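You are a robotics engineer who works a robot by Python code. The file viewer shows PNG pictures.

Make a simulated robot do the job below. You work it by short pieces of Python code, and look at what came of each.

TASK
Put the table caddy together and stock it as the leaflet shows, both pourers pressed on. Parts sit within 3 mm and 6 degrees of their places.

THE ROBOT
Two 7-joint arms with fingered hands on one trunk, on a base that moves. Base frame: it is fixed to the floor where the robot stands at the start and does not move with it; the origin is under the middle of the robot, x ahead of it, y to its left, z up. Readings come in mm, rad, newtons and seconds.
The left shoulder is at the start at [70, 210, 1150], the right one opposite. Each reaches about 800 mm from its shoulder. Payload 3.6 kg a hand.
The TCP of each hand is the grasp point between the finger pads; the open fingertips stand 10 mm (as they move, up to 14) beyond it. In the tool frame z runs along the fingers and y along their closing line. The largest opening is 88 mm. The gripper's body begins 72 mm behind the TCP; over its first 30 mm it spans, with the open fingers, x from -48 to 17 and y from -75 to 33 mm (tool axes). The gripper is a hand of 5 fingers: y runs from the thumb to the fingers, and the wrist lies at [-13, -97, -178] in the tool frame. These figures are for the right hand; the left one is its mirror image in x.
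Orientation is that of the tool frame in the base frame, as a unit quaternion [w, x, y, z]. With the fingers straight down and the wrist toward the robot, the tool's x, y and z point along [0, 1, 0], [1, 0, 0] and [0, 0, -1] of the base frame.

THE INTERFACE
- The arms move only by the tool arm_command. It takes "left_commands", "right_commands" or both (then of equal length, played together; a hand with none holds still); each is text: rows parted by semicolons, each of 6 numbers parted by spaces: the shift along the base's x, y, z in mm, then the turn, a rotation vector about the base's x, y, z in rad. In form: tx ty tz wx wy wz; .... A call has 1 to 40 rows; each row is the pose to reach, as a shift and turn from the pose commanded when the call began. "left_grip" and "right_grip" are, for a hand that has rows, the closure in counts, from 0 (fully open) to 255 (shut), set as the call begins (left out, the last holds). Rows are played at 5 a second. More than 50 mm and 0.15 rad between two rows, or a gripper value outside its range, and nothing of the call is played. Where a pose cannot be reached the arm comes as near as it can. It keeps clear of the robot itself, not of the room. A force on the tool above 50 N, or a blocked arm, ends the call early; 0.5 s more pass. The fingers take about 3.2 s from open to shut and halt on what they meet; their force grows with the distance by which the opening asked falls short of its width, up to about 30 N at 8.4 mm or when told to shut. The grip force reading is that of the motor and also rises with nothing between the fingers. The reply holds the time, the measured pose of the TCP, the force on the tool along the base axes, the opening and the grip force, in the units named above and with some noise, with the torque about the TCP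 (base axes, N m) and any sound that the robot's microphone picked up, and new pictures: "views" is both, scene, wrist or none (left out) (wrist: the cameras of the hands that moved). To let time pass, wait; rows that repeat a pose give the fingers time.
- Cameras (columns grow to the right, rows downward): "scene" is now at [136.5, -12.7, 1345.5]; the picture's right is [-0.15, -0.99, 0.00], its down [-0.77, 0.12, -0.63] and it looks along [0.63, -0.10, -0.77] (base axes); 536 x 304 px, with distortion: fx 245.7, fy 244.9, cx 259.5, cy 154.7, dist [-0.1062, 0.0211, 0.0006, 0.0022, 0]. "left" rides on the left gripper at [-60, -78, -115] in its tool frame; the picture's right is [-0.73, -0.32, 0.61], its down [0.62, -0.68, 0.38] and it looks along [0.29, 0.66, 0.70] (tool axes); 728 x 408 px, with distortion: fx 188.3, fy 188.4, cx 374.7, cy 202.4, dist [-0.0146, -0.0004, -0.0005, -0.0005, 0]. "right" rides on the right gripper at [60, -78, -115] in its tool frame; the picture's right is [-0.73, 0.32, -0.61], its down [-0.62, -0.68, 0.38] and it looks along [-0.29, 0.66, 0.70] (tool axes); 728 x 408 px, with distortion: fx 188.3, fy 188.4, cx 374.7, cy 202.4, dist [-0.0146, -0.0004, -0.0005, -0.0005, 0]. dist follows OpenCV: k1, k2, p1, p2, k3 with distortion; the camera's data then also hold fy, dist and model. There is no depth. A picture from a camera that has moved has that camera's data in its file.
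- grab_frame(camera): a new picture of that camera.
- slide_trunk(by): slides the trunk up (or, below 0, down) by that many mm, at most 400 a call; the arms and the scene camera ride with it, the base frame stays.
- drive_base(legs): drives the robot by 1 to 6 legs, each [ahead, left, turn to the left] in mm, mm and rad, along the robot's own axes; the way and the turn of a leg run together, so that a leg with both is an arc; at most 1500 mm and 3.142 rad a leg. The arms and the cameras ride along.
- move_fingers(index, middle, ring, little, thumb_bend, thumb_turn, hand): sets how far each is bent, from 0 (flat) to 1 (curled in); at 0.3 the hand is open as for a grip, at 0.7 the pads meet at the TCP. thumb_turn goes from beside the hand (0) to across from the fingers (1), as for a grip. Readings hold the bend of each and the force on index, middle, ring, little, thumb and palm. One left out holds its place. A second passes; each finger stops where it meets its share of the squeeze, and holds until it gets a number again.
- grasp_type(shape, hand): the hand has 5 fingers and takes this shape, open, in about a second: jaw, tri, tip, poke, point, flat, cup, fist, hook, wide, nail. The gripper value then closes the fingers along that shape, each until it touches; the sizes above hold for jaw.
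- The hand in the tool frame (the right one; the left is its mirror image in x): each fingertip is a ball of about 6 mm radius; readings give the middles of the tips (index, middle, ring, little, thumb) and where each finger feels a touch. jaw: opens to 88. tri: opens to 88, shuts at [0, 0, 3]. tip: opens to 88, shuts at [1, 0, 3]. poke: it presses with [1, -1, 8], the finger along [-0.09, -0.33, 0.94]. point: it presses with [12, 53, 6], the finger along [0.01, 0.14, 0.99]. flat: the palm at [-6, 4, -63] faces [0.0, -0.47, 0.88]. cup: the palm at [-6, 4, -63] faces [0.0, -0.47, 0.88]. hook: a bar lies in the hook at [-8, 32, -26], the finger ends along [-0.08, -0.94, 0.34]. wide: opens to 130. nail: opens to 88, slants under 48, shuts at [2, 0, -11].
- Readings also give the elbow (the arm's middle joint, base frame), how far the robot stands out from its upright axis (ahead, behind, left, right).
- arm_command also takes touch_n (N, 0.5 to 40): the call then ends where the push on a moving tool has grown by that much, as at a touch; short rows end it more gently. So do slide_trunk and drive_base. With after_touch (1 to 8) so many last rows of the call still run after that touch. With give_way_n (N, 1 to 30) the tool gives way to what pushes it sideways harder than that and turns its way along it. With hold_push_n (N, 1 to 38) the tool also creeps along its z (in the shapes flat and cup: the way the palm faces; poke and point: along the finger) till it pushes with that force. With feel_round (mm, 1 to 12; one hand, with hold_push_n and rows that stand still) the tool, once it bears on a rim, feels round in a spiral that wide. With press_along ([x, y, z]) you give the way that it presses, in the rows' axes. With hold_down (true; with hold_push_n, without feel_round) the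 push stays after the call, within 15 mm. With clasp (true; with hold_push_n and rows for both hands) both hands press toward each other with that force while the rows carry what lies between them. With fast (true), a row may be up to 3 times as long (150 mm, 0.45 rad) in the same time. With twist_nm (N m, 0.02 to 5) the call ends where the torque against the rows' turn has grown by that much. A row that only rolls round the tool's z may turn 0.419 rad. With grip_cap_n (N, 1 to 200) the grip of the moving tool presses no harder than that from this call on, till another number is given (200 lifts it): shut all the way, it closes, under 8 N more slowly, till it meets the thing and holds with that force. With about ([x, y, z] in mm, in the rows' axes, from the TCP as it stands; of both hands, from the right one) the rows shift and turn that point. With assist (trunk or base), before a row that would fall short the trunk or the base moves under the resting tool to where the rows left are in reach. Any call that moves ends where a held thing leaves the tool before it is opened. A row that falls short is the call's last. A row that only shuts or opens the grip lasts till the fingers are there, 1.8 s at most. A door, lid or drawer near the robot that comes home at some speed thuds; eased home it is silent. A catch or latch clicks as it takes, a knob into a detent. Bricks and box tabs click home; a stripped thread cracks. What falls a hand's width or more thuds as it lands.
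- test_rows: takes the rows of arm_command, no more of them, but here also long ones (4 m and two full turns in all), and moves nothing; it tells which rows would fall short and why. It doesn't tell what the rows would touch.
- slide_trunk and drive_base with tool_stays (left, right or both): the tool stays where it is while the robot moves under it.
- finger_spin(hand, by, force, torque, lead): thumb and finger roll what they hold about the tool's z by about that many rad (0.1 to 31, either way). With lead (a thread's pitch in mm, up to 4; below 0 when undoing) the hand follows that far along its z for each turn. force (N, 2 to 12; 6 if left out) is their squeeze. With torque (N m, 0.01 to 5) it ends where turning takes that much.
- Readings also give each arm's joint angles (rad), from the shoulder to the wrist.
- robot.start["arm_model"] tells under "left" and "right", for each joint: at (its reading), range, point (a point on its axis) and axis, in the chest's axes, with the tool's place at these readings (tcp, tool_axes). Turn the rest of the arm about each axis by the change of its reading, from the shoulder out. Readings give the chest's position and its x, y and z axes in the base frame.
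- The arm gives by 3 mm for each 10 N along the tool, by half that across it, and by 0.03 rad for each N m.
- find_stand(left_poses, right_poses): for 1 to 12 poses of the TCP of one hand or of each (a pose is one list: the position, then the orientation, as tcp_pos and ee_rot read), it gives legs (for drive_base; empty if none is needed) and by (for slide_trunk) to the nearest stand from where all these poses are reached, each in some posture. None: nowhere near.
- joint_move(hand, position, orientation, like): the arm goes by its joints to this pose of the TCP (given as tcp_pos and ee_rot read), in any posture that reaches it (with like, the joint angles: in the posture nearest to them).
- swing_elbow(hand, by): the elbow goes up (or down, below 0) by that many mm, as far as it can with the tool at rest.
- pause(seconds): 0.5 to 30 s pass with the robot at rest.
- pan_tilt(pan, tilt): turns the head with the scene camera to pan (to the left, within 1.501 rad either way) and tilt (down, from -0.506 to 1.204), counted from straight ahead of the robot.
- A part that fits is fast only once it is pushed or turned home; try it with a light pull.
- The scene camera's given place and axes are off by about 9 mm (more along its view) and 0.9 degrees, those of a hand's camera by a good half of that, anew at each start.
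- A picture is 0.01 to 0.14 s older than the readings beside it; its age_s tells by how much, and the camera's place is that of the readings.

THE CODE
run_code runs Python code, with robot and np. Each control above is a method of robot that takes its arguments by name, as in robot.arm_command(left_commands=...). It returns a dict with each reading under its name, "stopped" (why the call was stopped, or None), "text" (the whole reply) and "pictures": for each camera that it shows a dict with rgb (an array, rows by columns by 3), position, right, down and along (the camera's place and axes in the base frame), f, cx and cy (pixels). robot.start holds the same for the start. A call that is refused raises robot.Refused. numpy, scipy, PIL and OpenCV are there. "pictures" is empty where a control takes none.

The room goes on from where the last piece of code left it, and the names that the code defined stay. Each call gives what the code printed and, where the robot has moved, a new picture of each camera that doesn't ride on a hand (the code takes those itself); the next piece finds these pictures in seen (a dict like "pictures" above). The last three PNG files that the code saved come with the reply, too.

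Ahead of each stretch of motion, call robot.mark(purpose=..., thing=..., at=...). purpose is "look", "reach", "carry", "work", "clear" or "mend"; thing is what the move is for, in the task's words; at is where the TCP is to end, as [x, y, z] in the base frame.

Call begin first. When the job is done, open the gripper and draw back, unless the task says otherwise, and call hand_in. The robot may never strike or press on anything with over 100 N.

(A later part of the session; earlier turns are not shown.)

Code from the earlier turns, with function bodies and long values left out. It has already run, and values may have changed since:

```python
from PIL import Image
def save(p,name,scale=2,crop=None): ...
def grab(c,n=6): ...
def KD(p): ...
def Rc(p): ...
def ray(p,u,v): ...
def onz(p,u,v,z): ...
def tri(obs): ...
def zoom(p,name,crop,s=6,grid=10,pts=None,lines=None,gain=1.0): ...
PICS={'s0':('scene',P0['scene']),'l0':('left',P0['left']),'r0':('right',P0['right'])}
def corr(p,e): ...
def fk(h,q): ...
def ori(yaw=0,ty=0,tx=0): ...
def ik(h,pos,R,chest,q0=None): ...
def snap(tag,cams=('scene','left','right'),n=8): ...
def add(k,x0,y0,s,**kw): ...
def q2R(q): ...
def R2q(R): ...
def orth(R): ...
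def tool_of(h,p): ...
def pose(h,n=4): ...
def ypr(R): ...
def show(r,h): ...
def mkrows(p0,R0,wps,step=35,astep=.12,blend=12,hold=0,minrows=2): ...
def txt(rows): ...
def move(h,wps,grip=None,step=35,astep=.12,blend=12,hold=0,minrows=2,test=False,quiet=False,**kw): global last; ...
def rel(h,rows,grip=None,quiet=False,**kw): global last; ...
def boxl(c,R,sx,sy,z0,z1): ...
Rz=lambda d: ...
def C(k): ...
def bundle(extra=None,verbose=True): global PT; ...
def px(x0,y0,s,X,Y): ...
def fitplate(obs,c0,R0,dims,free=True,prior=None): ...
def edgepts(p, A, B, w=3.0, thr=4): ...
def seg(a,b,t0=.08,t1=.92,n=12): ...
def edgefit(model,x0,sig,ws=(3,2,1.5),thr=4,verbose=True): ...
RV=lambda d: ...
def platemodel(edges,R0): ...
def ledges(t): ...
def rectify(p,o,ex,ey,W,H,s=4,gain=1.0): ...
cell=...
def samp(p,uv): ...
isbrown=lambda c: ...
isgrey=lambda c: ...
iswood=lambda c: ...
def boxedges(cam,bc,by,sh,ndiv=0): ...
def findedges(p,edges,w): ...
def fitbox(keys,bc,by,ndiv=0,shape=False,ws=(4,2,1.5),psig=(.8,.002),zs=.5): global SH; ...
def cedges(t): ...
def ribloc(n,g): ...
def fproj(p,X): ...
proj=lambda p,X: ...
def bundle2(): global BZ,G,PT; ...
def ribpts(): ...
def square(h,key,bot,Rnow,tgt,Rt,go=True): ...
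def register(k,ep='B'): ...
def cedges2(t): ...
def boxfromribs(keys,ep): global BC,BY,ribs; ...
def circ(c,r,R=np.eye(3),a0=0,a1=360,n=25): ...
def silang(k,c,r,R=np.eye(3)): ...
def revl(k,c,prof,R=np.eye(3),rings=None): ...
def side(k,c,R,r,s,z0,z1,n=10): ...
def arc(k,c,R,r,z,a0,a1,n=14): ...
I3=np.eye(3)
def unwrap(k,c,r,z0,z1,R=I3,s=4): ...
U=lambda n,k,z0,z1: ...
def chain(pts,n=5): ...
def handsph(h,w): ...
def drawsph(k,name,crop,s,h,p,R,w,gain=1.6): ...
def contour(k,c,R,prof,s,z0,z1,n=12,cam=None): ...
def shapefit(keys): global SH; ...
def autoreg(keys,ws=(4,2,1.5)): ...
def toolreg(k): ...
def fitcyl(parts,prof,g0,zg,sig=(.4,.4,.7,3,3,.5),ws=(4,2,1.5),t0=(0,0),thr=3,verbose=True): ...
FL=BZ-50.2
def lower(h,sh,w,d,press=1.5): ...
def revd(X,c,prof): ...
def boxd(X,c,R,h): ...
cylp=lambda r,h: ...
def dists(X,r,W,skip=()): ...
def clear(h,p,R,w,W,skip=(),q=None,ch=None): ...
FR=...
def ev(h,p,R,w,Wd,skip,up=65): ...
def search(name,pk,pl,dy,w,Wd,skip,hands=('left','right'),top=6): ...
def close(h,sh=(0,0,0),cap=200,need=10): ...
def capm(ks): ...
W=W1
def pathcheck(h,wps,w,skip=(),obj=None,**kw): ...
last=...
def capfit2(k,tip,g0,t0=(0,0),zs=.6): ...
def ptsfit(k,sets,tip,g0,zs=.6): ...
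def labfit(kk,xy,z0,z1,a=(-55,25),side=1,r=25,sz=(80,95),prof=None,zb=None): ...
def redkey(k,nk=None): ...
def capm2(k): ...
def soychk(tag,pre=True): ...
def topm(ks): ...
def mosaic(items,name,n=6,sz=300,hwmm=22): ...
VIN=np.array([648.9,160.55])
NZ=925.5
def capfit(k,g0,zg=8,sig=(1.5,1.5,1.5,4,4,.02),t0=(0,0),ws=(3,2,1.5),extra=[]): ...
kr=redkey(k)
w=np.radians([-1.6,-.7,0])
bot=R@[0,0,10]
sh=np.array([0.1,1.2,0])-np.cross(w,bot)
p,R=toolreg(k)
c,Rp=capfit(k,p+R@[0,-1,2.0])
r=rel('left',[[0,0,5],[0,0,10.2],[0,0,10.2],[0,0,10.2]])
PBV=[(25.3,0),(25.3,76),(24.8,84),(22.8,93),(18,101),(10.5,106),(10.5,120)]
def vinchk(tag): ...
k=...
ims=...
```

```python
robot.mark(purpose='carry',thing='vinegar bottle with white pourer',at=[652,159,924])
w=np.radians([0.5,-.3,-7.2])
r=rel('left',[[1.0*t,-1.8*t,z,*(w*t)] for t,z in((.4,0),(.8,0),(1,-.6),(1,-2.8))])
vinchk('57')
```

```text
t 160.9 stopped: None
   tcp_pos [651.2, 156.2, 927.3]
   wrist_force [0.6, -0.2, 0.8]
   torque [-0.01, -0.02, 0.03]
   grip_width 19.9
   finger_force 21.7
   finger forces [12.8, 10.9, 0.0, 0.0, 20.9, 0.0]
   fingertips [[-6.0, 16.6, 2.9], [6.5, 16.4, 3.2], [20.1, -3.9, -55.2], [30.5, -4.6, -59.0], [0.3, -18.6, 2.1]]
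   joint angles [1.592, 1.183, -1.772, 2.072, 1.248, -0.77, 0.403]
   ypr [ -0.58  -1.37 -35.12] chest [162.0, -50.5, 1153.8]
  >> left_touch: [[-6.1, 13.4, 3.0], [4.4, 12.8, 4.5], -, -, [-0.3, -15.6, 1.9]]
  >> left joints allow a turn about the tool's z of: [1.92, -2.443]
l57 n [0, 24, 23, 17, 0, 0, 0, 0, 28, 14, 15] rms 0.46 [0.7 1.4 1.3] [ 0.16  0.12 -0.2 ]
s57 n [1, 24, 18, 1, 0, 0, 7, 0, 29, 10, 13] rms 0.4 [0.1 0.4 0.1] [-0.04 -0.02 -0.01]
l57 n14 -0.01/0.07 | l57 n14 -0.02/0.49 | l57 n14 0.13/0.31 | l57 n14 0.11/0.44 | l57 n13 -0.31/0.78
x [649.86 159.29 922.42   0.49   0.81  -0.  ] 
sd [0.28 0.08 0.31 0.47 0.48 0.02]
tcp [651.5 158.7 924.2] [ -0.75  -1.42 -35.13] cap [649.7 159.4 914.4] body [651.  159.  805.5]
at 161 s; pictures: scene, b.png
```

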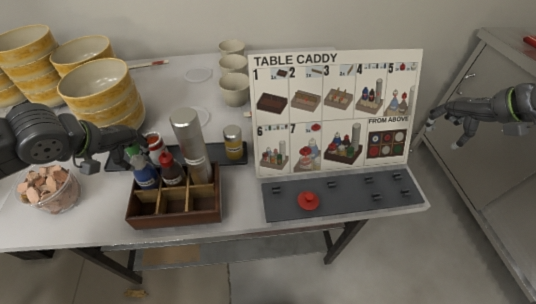

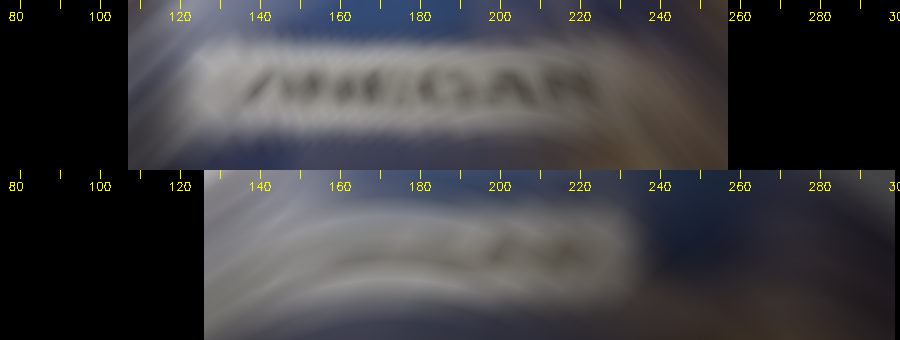

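```python
robot.mark(purpose='clear',thing='white pourer',at=[651,159,975])
r=rel('left',[[0,0,-.7]],grip=100,quiet=True); print(r['left_grip_width'],r['left_finger forces'])
vinchk('58')
TUBE=np.array([648.1,31.5,FL])
ct,Rt_=fitcyl([(kk,'side',90,200) for kk in('l37','l50','l54','l58','s58')],cylp(25.2,233),TUBE,0,sig=(2,2,.02,.02,.02,.5),ws=(3,2,1.5))
ims=[unwrap(kk,ct,25.6,105,150,s=4) for kk in('l37','l50','l54','l58','s58','l33')]
snap('58',('right',)); autoreg(['r58']); ims.append(unwrap('r58',ct,25.6,105,150,s=4))
Image.fromarray(np.vstack(ims)[:,300:1200]).save('a.png')
save(PICS['l58'][1],'c.png',2)
```

```text
55.0 [0.0, 0.0, 0.0, 0.0, 0.0, 0.1]
l58 n [0, 24, 18, 17, 0, 0, 0, 0, 28, 14, 15] rms 0.47 [0.8 2.1 0.8] [ 0.15  0.15 -0.23]
s58 n [1, 24, 18, 1, 0, 0, 7, 0, 28, 10, 13] rms 0.39 [0.1 0.4 0.1] [-0.03 -0.02 -0.  ]
l58 n14 -0.03/0.11 | l58 n13 0.02/0.45 | l58 n14 0.03/0.52 | l58 n13 0.02/0.34 | l58 n14 0.10/0.71
x [649.89 159.13 922.53   0.61   0.64   0.  ] 
sd [0.27 0.08 0.3  0.42 0.45 0.02]
tcp [651.6 159.4 922.5] [ -0.77  -1.33 -35.11] cap [649.8 159.2 914.5] body [651.  158.7 805.5]
l37 n10 -0.12/0.56 | l37 n9 -0.21/0.51 | l50 n10 -0.01/0.43 | l50 n10 0.00/0.28 | l54 n10 0.22/0.51 | l54 n9 -0.08/0.53 | l58 n8 0.33/0.76 | l58 n6 0.00/0.27 | s58 n10 0.65/0.23 | s58 n10 0.28/0.80
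x [649.14  30.69 805.46   0.    -0.01   0.15] 
sd [0.14 0.1  0.02 0.02 0.02 0.05]
r58 n [0, 0, 0, 0, 0, 0, 0, 0, 0, 0, 0] rms None [0. 0. 0.] [0. 0. 0.]
at 163 s; pictures: scene, b.png, a.png, c.png
```

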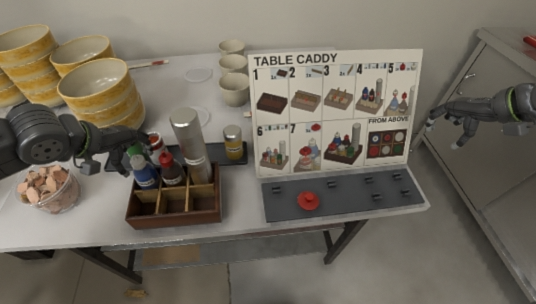

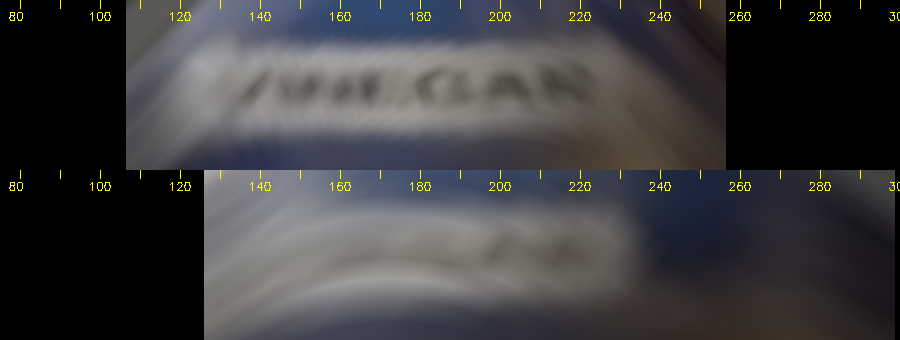

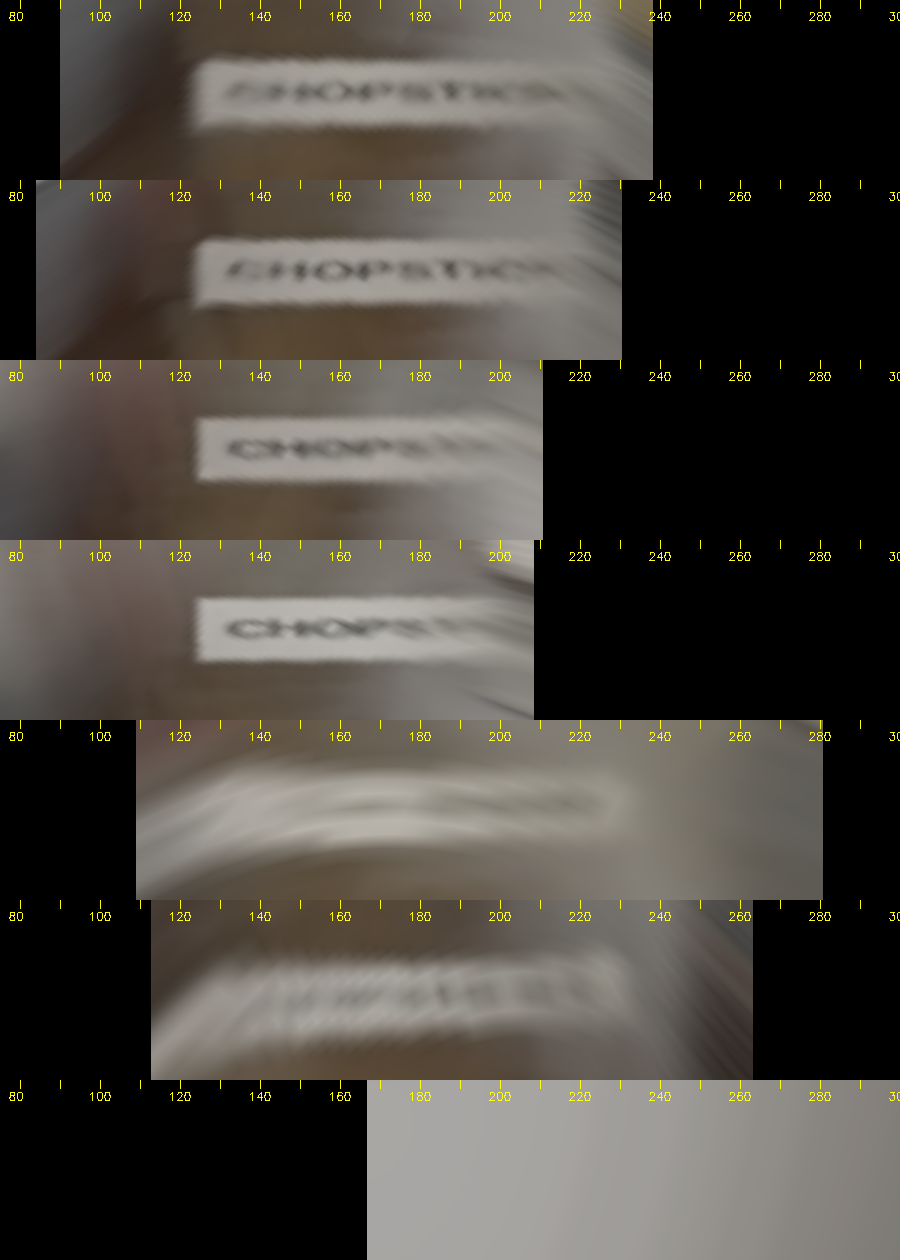

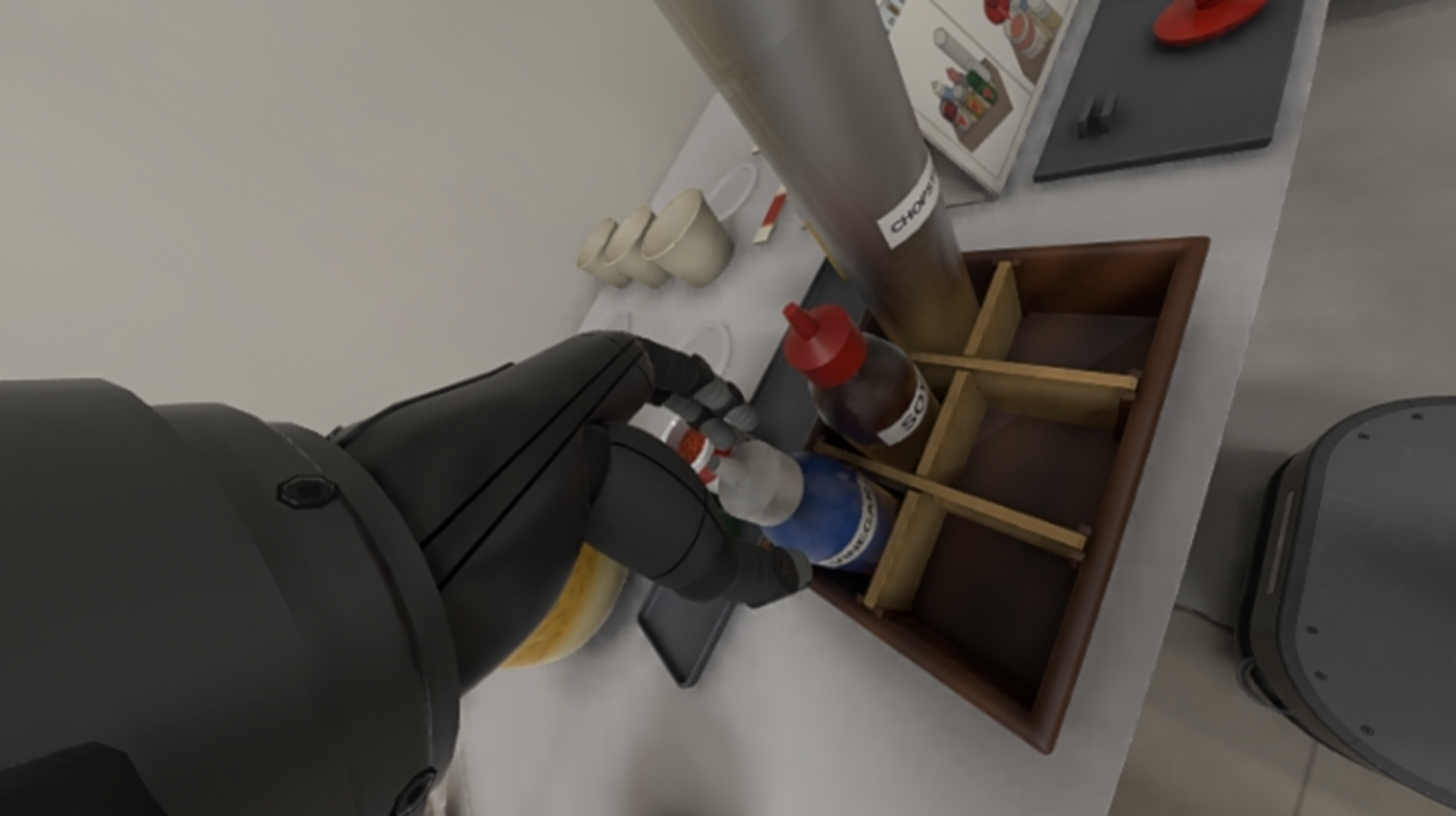

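```python
PBP2=[(25.5,0),(25.5,76),(24.8,84),(22.8,93),(18,101),(15.2,108),(15.2,126),(5,131),(3.5,145)]
W['blue']=(np.array([650,159.1,FL]),PBP2); W['soy']=(np.array([648.25,96.4,FL]),PBP2); W['steel']=(np.array([648.8,31,FL]),[(25.4,0),(25.4,234)])
CHI=W['chili'][0]; GRN=W['green'][0]; SES=W['ses'][0]
for y0,ty in((-19,15),(-19,0),(-10,15),(-10,8),(0,8),(-25,15),(-25,8)):
    print('chili',y0,ty,ev('left',np.array([*CHI[:2],877.]),ori(y0,ty),62,W,('chili',)),ev('left',cell(-32.4,64.7,879),ori(y0-96,ty),60,W,('chili',)))
for y0,ty in((-32,0),(-32,15),(-40,0),(-25,0),(-32,-10)):
    print('green',y0,ty,ev('left',np.array([*GRN[:2],886.]),ori(y0,ty),60,W,('green','chili')),ev('left',cell(-32.4,-64.7,888),ori(y0+92,ty),58,{**W,'chili':FR['chili']},('green',)))
ims=[]
for kk in PICS:
    if kk[0] in 'lr' and kk[1:].isdigit() and int(kk[1:])>=14:
        cam=C(kk); X=CHI+[0,0,40]; d=X-cam['position']; uv=proj(cam,X[None])[0]; az=np.degrees(np.arctan2(-d[1],-d[0]))%360
        if d@np.array(cam['along'])>0 and 30<uv[0]<700 and 30<uv[1]<380 and 215<az<340 and np.linalg.norm(d)<420: ims.append(unwrap(kk,CHI,24.6,20,66,s=3)); print(kk,az.round(),np.linalg.norm(d).round())
Image.fromarray(np.vstack(ims[:9])).save('a.png')
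```

```text
chili -19 15 ((np.float64(13.4), 'soy'), np.float64(0.37)) ((np.float64(12.0), 'box'), np.float64(0.29))
chili -19 0 ((np.float64(5.3), 'green'), np.float64(0.43)) ((np.float64(7.7), 'blue'), np.float64(0.16))
chili -10 15 ((np.float64(5.3), 'steel'), np.float64(0.32)) ((np.float64(12.0), 'box'), np.float64(0.36))
chili -10 8 ((np.float64(9.5), 'green'), np.float64(0.37)) ((np.float64(12.4), 'blue'), np.float64(0.29))
chili 0 8 ((np.float64(3.4), 'steel'), np.float64(0.31)) ((np.float64(10.2), 'blue'), np.float64(0.36))
chili -25 15 ((np.float64(15.6), 'soy'), np.float64(0.41)) ((np.float64(12.0), 'box'), np.float64(0.24))
chili -25 8 ((np.float64(13.2), 'green'), np.float64(0.4)) ((np.float64(12.8), 'box'), np.float64(0.18))
green -32 0 ((np.float64(23.6), 'bowl'), np.float64(0.48)) ((np.float64(12.9), 'steel'), np.float64(0.14))
green -32 15 ((np.float64(28.5), 'blue'), np.float64(0.47)) ((np.float64(-1.4), 'steel'), None)
green -40 0 ((np.float64(24.1), 'bowl'), np.float64(0.47)) ((np.float64(9.6), 'steel'), np.float64(0.15))
green -25 0 ((np.float64(23.8), 'bowl'), np.float64(0.5)) ((np.float64(15.6), 'steel'), np.float64(0.13))
green -32 -10 ((np.float64(14.5), 'bowl'), np.float64(0.46)) ((np.float64(17.8), 'steel'), np.float64(-6.3))
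r14 227.0 294.0
r15 226.0 284.0
r16 224.0 296.0
r17 224.0 277.0
r18 235.0 234.0
r25 242.0 273.0
at 163 s; pictures: a.png
```

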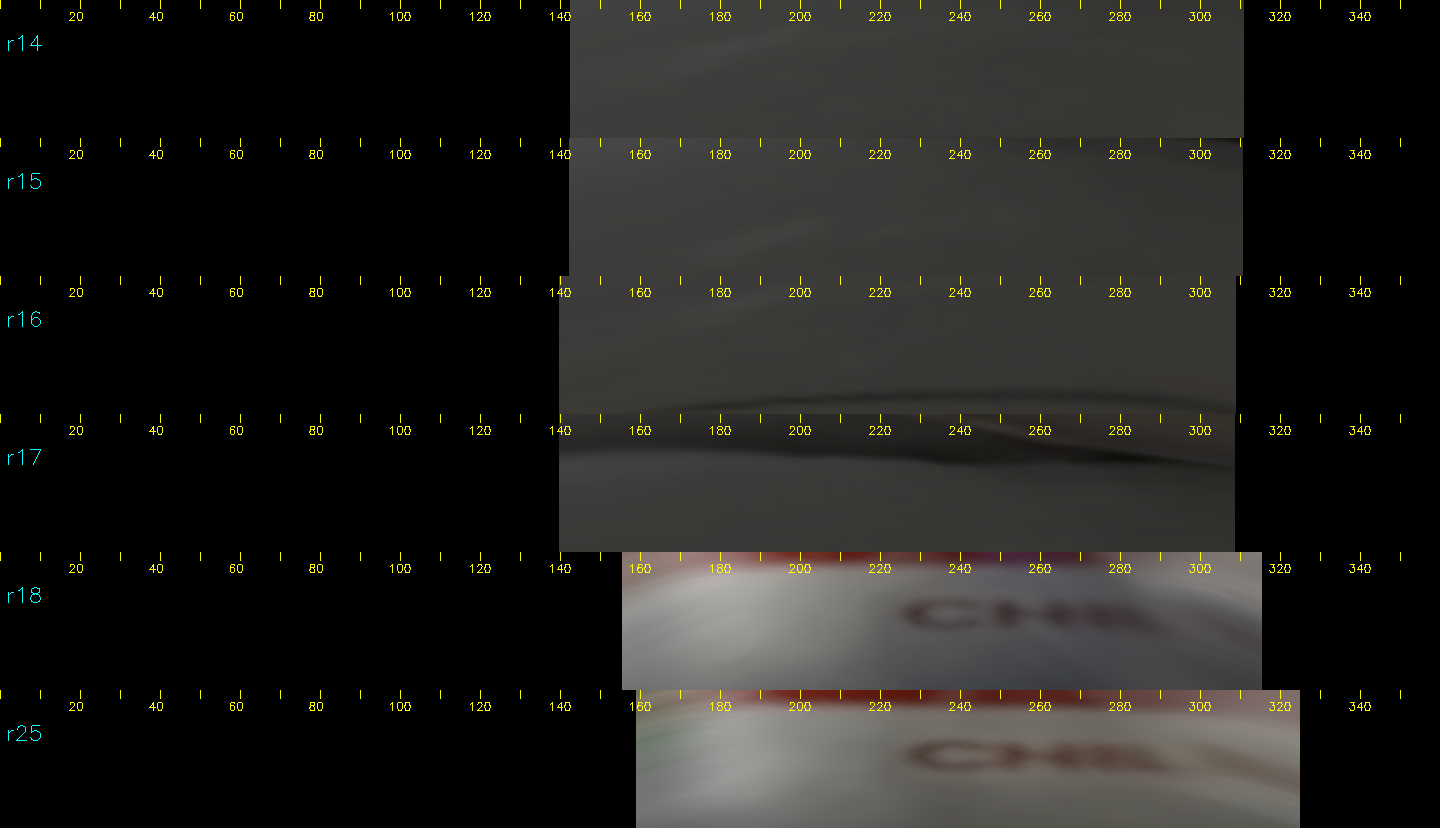

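```python
p,R=pose('left'); Rg=ori(-24,15)
wps=[(p+[0,0,56],ori(-33,2)),([735,160,975],ori(-26,12)),([CHI[0],CHI[1],945],Rg),([CHI[0],CHI[1],912],Rg)]
rows=pathcheck('left',wps,62,step=34,blend=14)
robot.mark(purpose='reach',thing='chili jar',at=[755,157,877])
move('left',wps,grip=68,step=34,blend=14)
snap('59',('scene','left')); autoreg(['l59','s59'])
k='l59'; p,R=toolreg(k); print(p,ypr(R))
zoom(C(k),'a.png',(320,180,470,300),8,grid=10,lines=revl(k,CHI,cylp(24.4,81.5)),gain=1.3)
save(PICS[k][1],'c.png',2)
```

```text
652,158,936 blue:13 m0.44 | 653,158,963 blue:18 m0.42 | 671,158,978 blue:23 m0.41 | 704,159,976 blue:22 m0.41 | 735,159,968 blue:35 m0.40 | 752,157,942 steel:40 m0.41 | 755,156,921 chili:27 m0.43 | 755,156,912 chili:19 m0.42
every row is in reach
t 164.8 stopped: None
   tcp_pos [755.3, 155.5, 912.3]
   wrist_force [1.3, 0.1, -0.4]
   torque [-0.05, -0.02, 0.03]
   grip_width 65.5
   finger_force 0.1
   finger forces [0.1, 0.0, 0.0, 0.0, 0.1, 0.0]
   fingertips [[-6.7, 37.8, 4.6], [6.9, 37.5, 3.7], [21.9, -5.9, -46.2], [31.3, -6.2, -53.0], [0.0, -38.2, 3.4]]
   joint angles [1.588, 0.852, -1.794, 1.763, 0.93, -0.944, 0.663]
   ypr [ 14.89  -0.04 -24.29] chest [161.9, -49.9, 1150.6]
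  >> left joints allow a turn about the tool's z of: [1.571, -1.571]
l59 n [5, 0, 1, 0, 0, 0, 0, 0, 5, 4, 2] rms 0.43 [ 1.6 -0.4  0.6] [-0.   -0.   -0.07]
s59 n [2, 24, 18, 1, 0, 0, 7, 0, 28, 5, 15] rms 0.46 [0.1 0.3 0. ] [-0.03 -0.03  0.03]
[755.32381455 156.54717976 909.95405039] [ 14.93   0.02 -24.12]
at 165 s; pictures: scene, a.png, c.png
```

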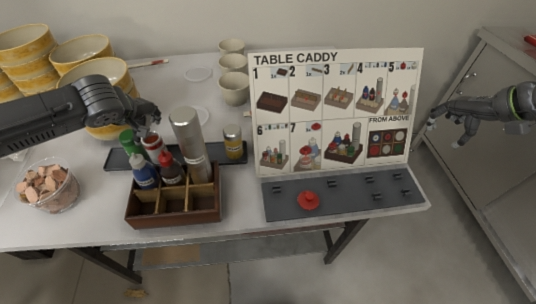

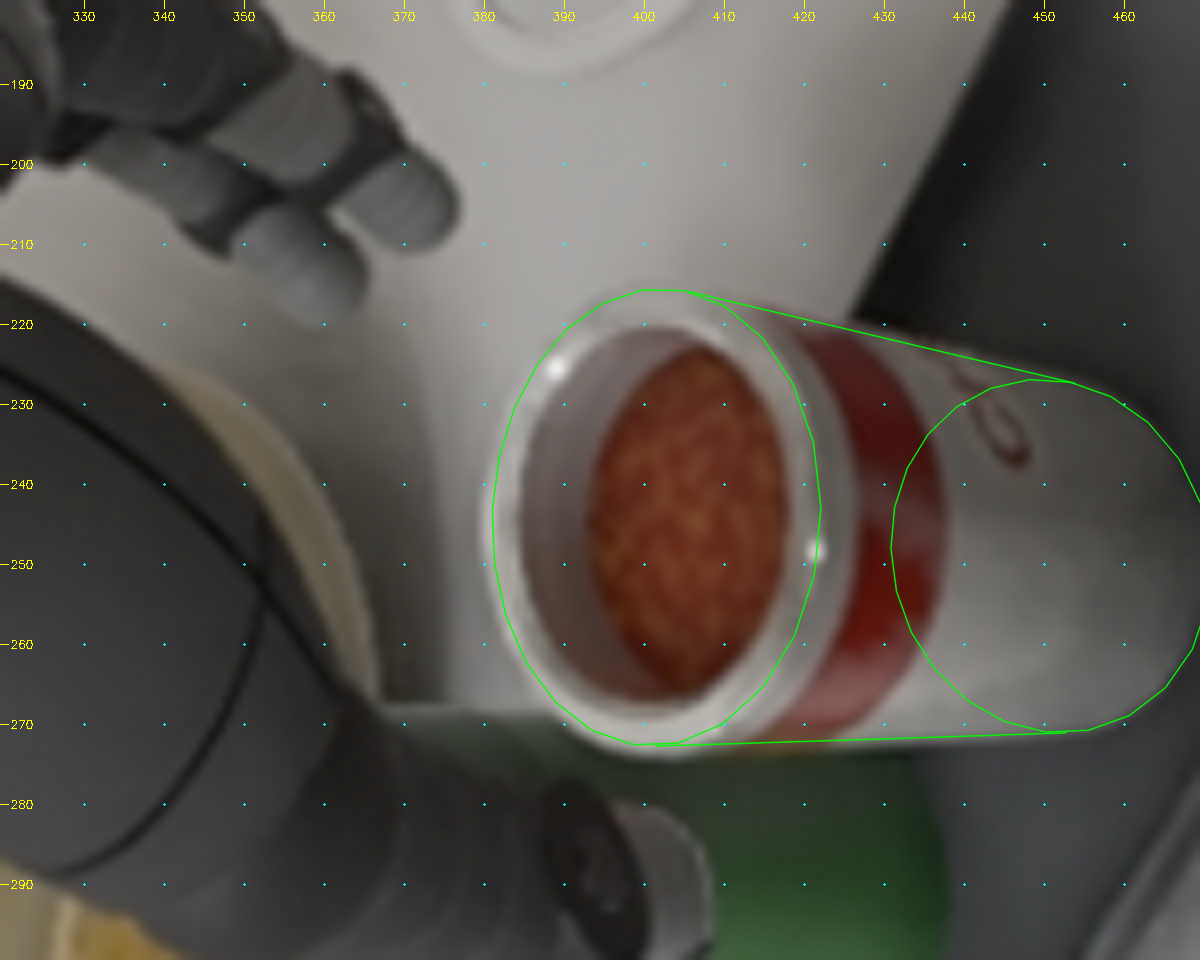

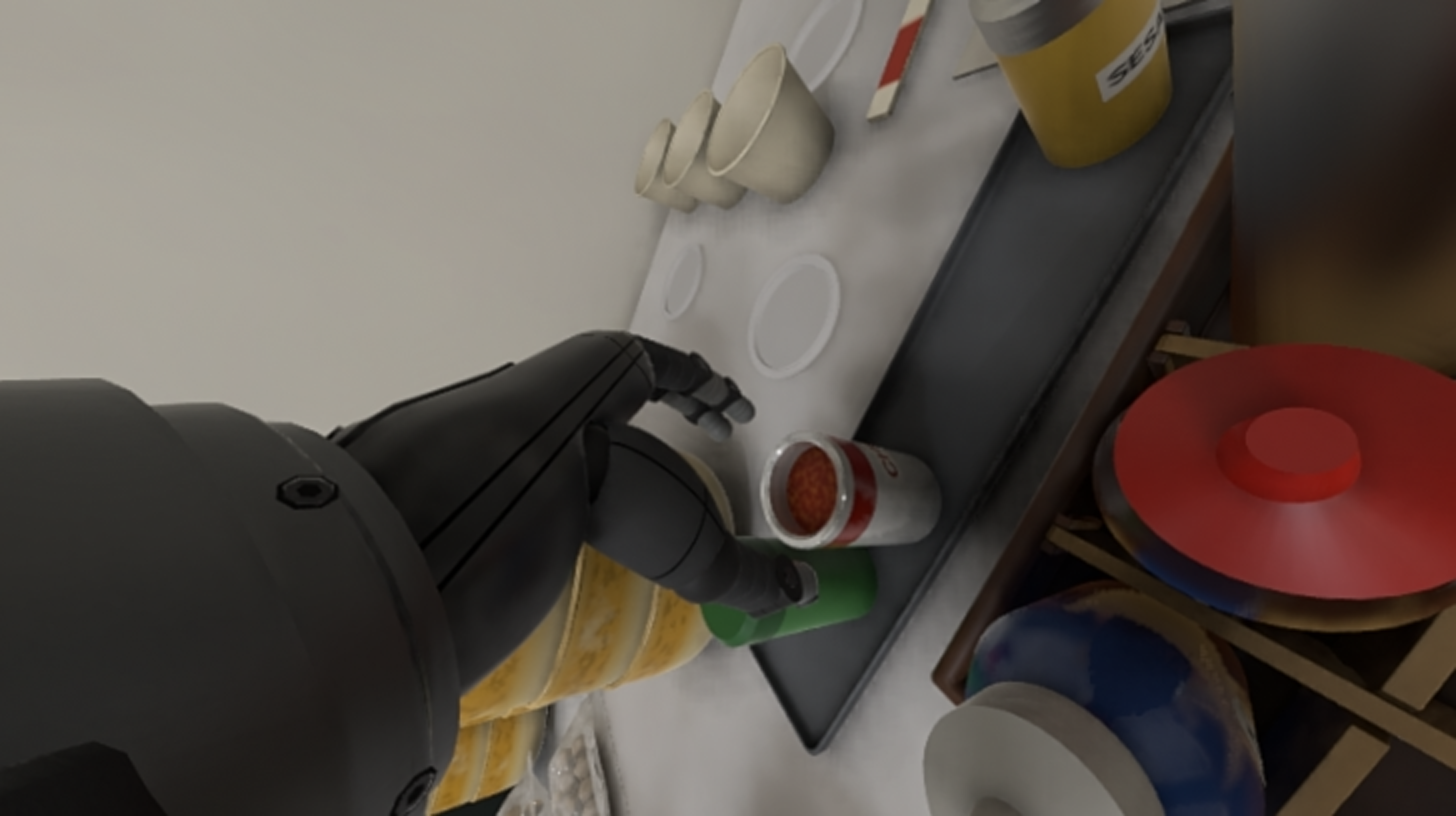

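```python
def camb(k,a=13,b=13,d0=2,d1=24):
    c=C(k); o=np.array(c['position']); r,dn,al=[np.array(c[n]) for n in('right','down','along')]
    P=lambda i,j,d:o+i*a*r+j*b*dn-d*al; sq=[(1,1),(1,-1),(-1,-1),(-1,1),(1,1)]
    return [[P(i,j,d) for i,j in sq] for d in(d0,d1)]+[[P(i,j,d0),P(i,j,d1)] for i,j in sq[:4]]
mosaic([('s'+t,C('l'+t)['position'],camb('l'+t)) for t in('34','37','43','51','58','59')]+[('s'+t,C('l'+t)['position'],None) for t in('34','37','43','51','58','59')],'a.png',hwmm=45)
print(C('l59')['position'])
xj=edgefit(lambda x:[arc(k,x[:3],I3,x[3],0,-70,70),arc(k,x[:3],I3,x[5],x[4],-180,165,24),arc(k,x[:3],I3,x[3],x[6],-70,70),arc(k,x[:3],I3,x[3],x[7],-70,70)]+[contour(k,x[:3],I3,np.array(cylp(x[3],82)),s,5,55,10,C(k)['position']) for s in(1,-1)],[*CHI,24.8,81.5,20.5,73,58],[3,3,.7,1,2,1,3,3],ws=(3,2,1.5),thr=2)
zoom(C(k),'b.png',(370,205,480,285),10,grid=0,lines=[circ(xj[:3]+[0,0,z],r_,I3) for r_,z in((xj[3],0),(xj[5],xj[4]),(xj[3],xj[6]),(xj[3],xj[7]))],gain=1.3)
```

```text
[ 648.86021258  106.29995992 1007.86573101]
l59 n14 0.01/0.16 | l59 n24 -0.00/0.25 | l59 n14 0.01/0.53 | l59 n12 0.05/0.23 | l59 n10 -0.09/0.30 | l59 n10 -0.11/0.23
x [756.82 157.44 804.05  25.36  79.14  20.62  74.51  58.89] 
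sd [0.43 0.21 0.69 0.16 0.41 0.12 0.39 0.39]
at 165 s; pictures: a.png, b.png
```

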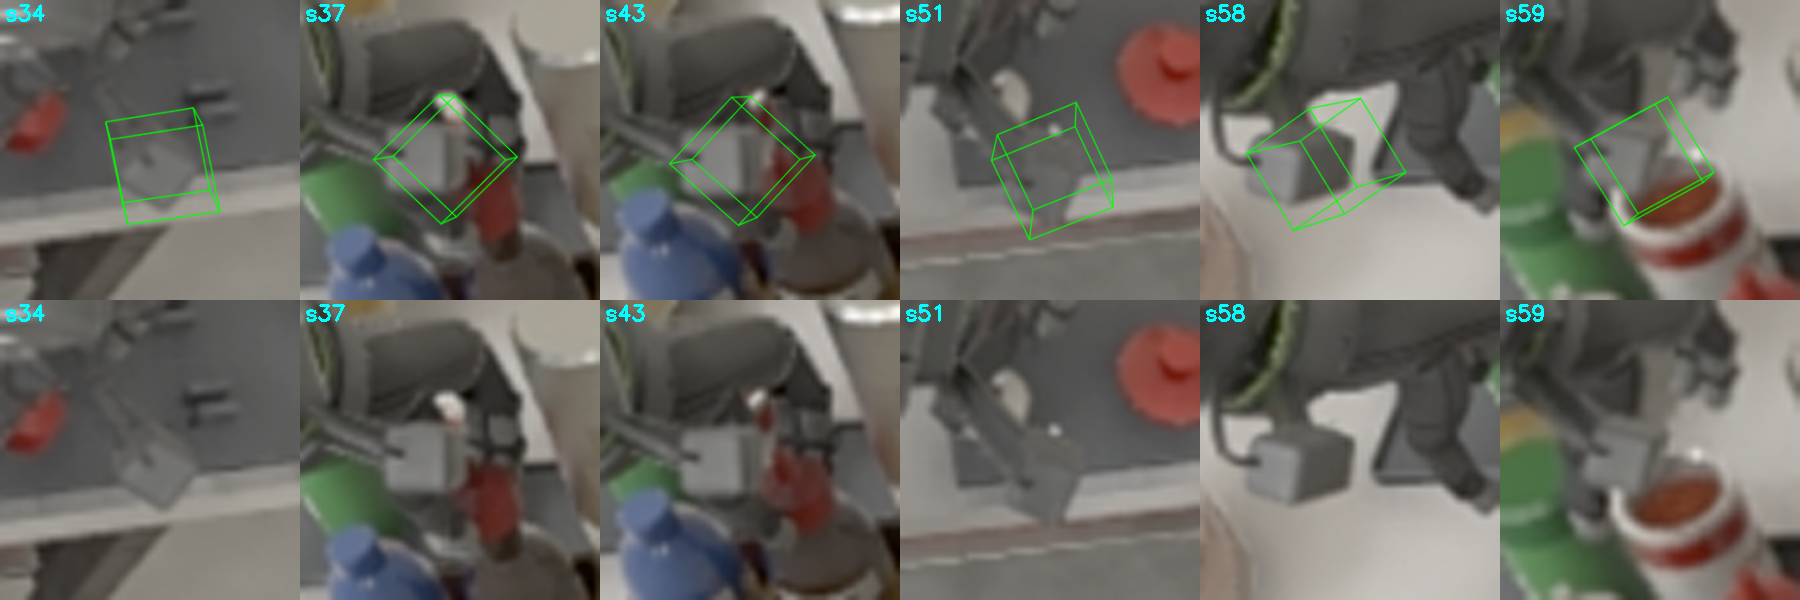

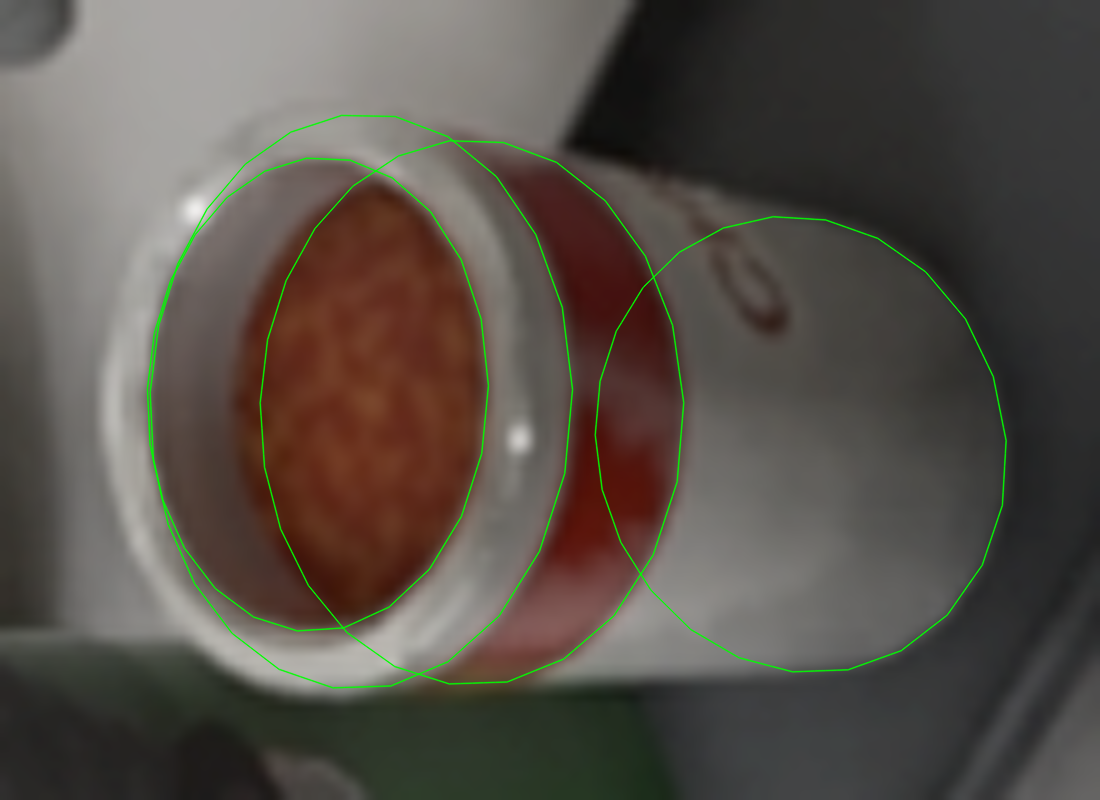

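```python
CHI=xj[:3].copy(); W['chili']=(CHI,[(25.4,0),(25.4,81)])
tg=np.array([*CHI[:2],872.5])-R@[0,-.3,3]; sh=tg-p; print(sh)
rel('left',[sh*[.6,.6,.17],sh*[1,1,.45],sh*[1,1,.72],sh*[1,1,.91],sh],quiet=True); print(last['left_wrist_force'],last['left_finger forces'])
snap('60',('left',)); k='l60'; p,R=toolreg(k)
PJ=cylp(25.36,80)
def chfit(keys,g0,sig=(2,2,.5,3,3,.02),t0=(0,0),ws=(3,2,1.5),bottom=True,zlo=5,verbose=True):
    parts=[]
    for k in keys:
        if k[0]=='s': parts+=[(k,'side',zlo,55),(k,'arc',25.36,58.9,-60,60)]+([(k,'arc',25.36,0,-70,70)] if bottom else [])
        else: parts+=[(k,'side',zlo,55,1),(k,'side',zlo,35,-1),(k,'arc',20.62,79.14,-10,200),(k,'arc',25.36,58.9,-15,70)]+([(k,'arc',25.36,0,-70,70)] if bottom else [])
    return fitcyl(parts,PJ,g0,68.5,sig=sig,t0=t0,ws=ws,thr=2,verbose=verbose)
c,Rj=chfit([k],p+R@[0,-.3,3],sig=(2,2,1.5,.05,.05,.02)); d=c+[0,0,68.5]-(p+R@[0,-.3,3]); print(d)
close('left',np.clip(d,-2,2),cap=16,need=8)
snap('61',('left',)); k='l61'; p,R=toolreg(k)
c,Rj=chfit([k],p+R@[0,-.3,3]); print(R.T@(c+Rj@[0,0,68.5]-p))
zoom(C(k),'a.png',(330,195,480,295),8,grid=0,lines=[circ(c+Rj@[0,0,z],r_,Rj) for r_,z in((xj[3],0),(xj[5],xj[4]),(xj[3],xj[7]))],gain=1.3)
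Image.fromarray(np.vstack([unwrap('l59',CHI,25.5,20,66,s=4),unwrap(k,c,25.5,20,66,Rj,s=4),unwrap('r25',CHI,25.5,20,66,s=4),unwrap('r18',CHI,25.5,20,66,s=4)])).save('b.png')
```

```text
[  1.4596769    0.06857371 -34.55539244]
[0.2, 0.7, -0.3] [0.0, 0.0, 0.1, 0.0, 0.0, 0.0]
l60 n9 -0.02/0.30 | l60 n10 -0.09/0.09 | l60 n14 0.01/0.21 | l60 n14 -0.02/0.12 | l60 n14 -0.06/0.16
x [757.87 157.2  873.57  -0.02  -0.    -0.  ] 
sd [0.2  0.11 0.25 0.05 0.05 0.02]
[-0.55167265 -0.32474607 -0.00367867]
t 168.1 stopped: None
   tcp_pos [755.6, 156.2, 876.7]
   wrist_force [0.0, -0.3, -0.5]
   torque [-0.01, 0.0, 0.01]
   grip_width 39.8
   finger_force 15.7
   finger forces [7.6, 8.0, 0.0, 0.1, 14.7, 0.0]
   fingertips [[-7.2, 26.4, 2.7], [6.7, 25.8, 2.3], [20.8, -6.2, -50.2], [30.2, -7.7, -57.1], [0.2, -28.9, 2.1]]
   joint angles [1.552, 0.829, -1.848, 1.728, 0.864, -0.881, 0.717]
   ypr [ 14.89  -0.04 -24.29] chest [164.4, -50.1, 1149.4]
  >> left_touch: [[-6.9, 24.0, 3.9], [6.1, 21.7, 3.4], -, -, [-0.8, -25.3, 2.0]]
  >> left joints allow a turn about the tool's z of: [1.745, -1.745]
l61 n10 0.03/0.56 | l61 n10 -0.06/0.07 | l61 n14 -0.03/0.43 | l61 n14 -0.03/0.13 | l61 n14 -0.02/0.15
x [757.24 157.35 874.44  -0.17  -0.1    0.  ] 
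sd [0.33 0.14 0.36 0.15 0.21 0.02]
[-0.19929477 -0.56011071  2.36801789]
at 168 s; pictures: scene, a.png, b.png
```

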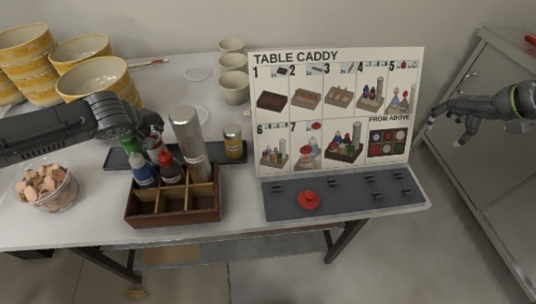

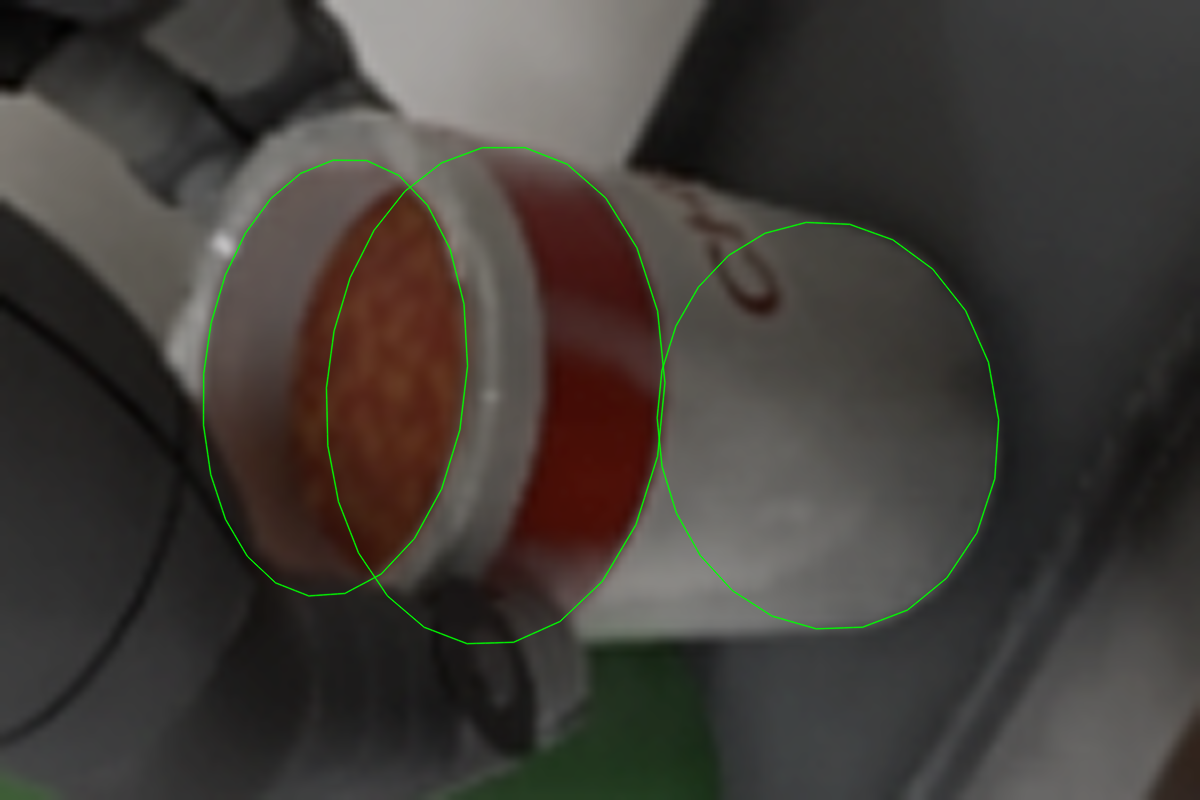

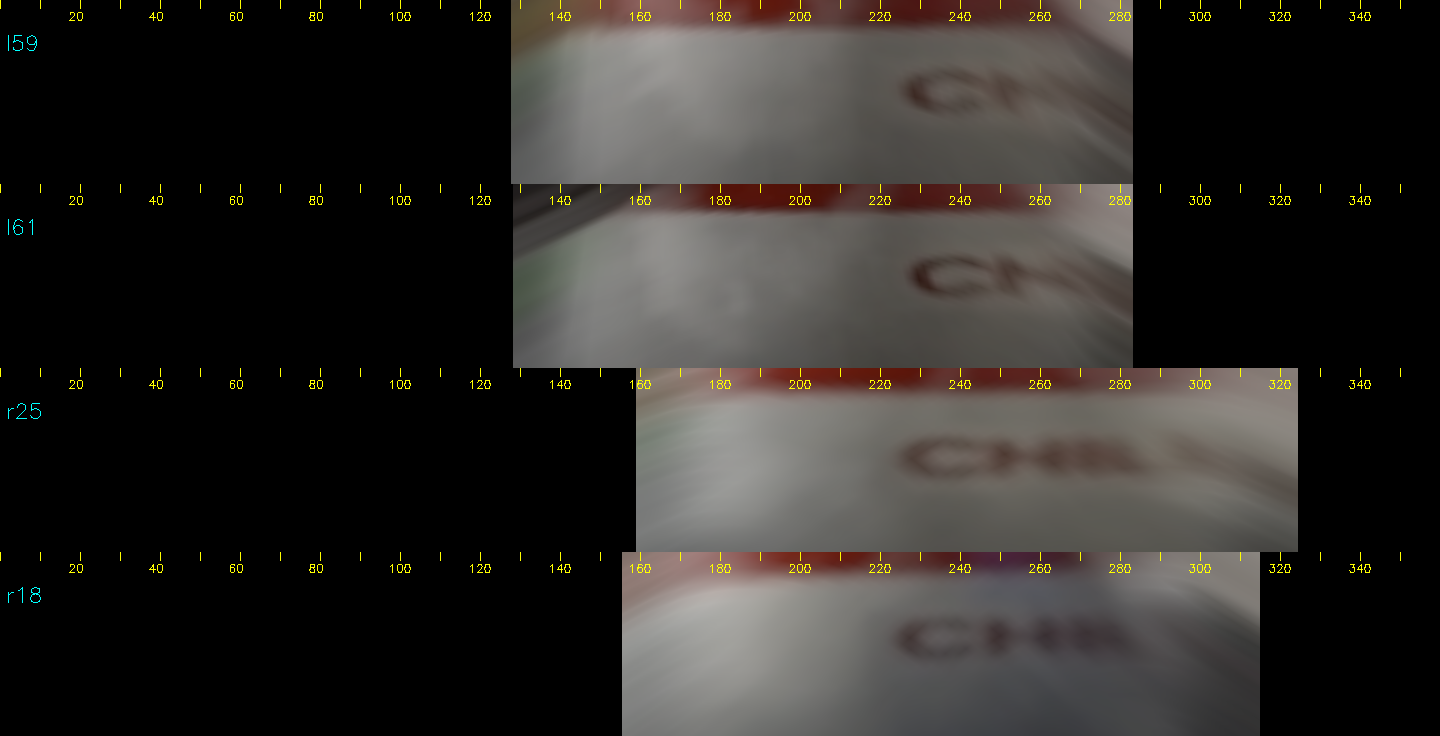

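```python
p,R=pose('left')
def objpts(c,Rj,r_,h,p,R): return np.array([R.T@(c+Rj@[r_*np.cos(a),r_*np.sin(a),z]-p) for a in np.linspace(0,6.283,24,endpoint=False) for z in(0,h/3,2*h/3,h)])
obj=objpts(c,Rj,25.4,81,p,R); bt=R.T@(c-p)
Rt=ori(-114,15); tg=cell(-32.4,64.7,BZ+14)-Rt@bt; print(tg)
wps=[(p+[-3,0,38],ori(-24,15)),([722,168,945],ori(-36,15)),([692,225,952],ori(-58,15)),([640,240,952],ori(-78,15)),([586,212,950],ori(-100,15)),(tg+[-2,6,3],ori(-113,15)),(tg,Rt)]
rows=pathcheck('left',wps,46,skip=('chili',),obj=obj,step=24,astep=.11,blend=12)
```

```text
[585.20982702 161.17152309 940.49419987]
756,156,885 obj-green:12 m0.49 | 754,157,904 obj-green:12 m0.45 | 744,160,923 obj-green:12 m0.44 | 728,166,938 obj-green:12 m0.47 | 716,178,946 obj-green:13 m0.52 | 707,194,948 obj-green:12 m0.52 | 699,211,950 obj-green:15 m0.55 | 688,224,951 obj-blue:23 m0.54 | 673,230,951 obj-blue:24 m0.51 | 656,235,951 obj-blue:25 m0.49 | 640,237,951 obj-blue:27 m0.45 | 625,232,951 obj-blue:27 m0.42 | 609,224,950 obj-box:25 m0.38 | 595,215,950 obj-box:24 m0.35 | 586,201,948 obj-box:22 m0.32 | 584,180,945 obj-blue:18 m0.31 | 584,166,942 obj-blue:15 m0.30 | 585,161,940 obj-blue:13 m0.30
every row is in reach
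at 168 s; pictures: scene
```

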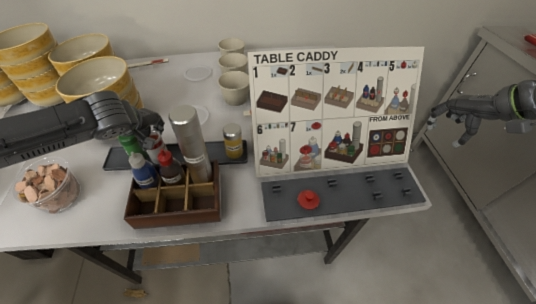

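```python
robot.mark(purpose='carry',thing='chili jar',at=[585,161,877])
move('left',wps,step=24,astep=.11,blend=12)
snap('62',('scene','left')); autoreg(['l62','s62'])
k='l62'; p,R=toolreg(k); print(p,ypr(R))
c,Rj=chfit([k],p+R@[-.2,-.5,2.5],ws=(5,3,2,1.5)); print(c,R.T@(c+Rj@[0,0,68.5]-p))
chl=lambda c,Rj:[circ(c+Rj@[0,0,z],r_,Rj) for r_,z in((xj[3],0),(xj[5],xj[4]),(xj[3],xj[7]))]
zoom(C(k),'a.png',(300,120,540,330),5,grid=0,lines=chl(c,Rj),gain=1.3)
Image.fromarray(np.vstack([unwrap(kk,c,25.5,20,66,Rj,s=4) for kk in(k,'s62')])).save('b.png')
zoom(C('s62'),'c.png',(70,130,190,230),9,grid=0,gain=1.3)
```

```text
t 172.1 stopped: None
   tcp_pos [583.6, 162.0, 939.8]
   wrist_force [0.1, 0.3, -1.6]
   torque [0.0, -0.01, 0.03]
   grip_width 39.1
   finger_force 16.0
   finger forces [7.1, 7.6, 0.1, 0.1, 14.6, 0.0]
   fingertips [[-5.6, 26.7, 3.2], [7.3, 25.0, 4.4], [21.0, -4.6, -55.6], [31.3, -4.9, -58.5], [-2.2, -29.3, 3.3]]
   joint angles [1.623, 1.237, -1.749, 1.99, 2.14, -1.058, -1.52]
   ypr [  15.12    0.13 -113.74] chest [162.0, -51.4, 1152.7]
  >> left_touch: [[-5.9, 23.7, 3.7], [6.2, 21.9, 3.0], -, -, [-3.2, -24.9, 1.6]]
  >> left joints allow a turn about the tool's z of: [2.443, -1.047]
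l62 n [0, 24, 1, 5, 3, 0, 0, 7, 3, 1, 3] rms 0.5 [ 2.9 -2.4  0. ] [ 0.12  0.14 -0.04]
s62 n [2, 24, 7, 1, 0, 0, 7, 0, 18, 9, 15] rms 0.42 [0.1 0.3 0.1] [-0.03  0.    0.02]
[580.05869716 164.74659124 938.58067309] [  14.97    0.19 -113.78]
l62 n10 0.08/0.36 | l62 n10 -0.17/0.18 | l62 n14 0.02/0.15 | l62 n14 -0.00/0.39 | l62 n14 -0.02/0.15
x [579.7  165.73 935.94  -0.72  -2.52  -0.  ] 
sd [0.13 0.27 0.28 0.19 0.15 0.02]
[582.7150104  164.87513847 867.5073672 ] [-1.38600049 -0.74815856  2.37005024]
at 172 s; pictures: scene, a.png, b.png, c.png
```

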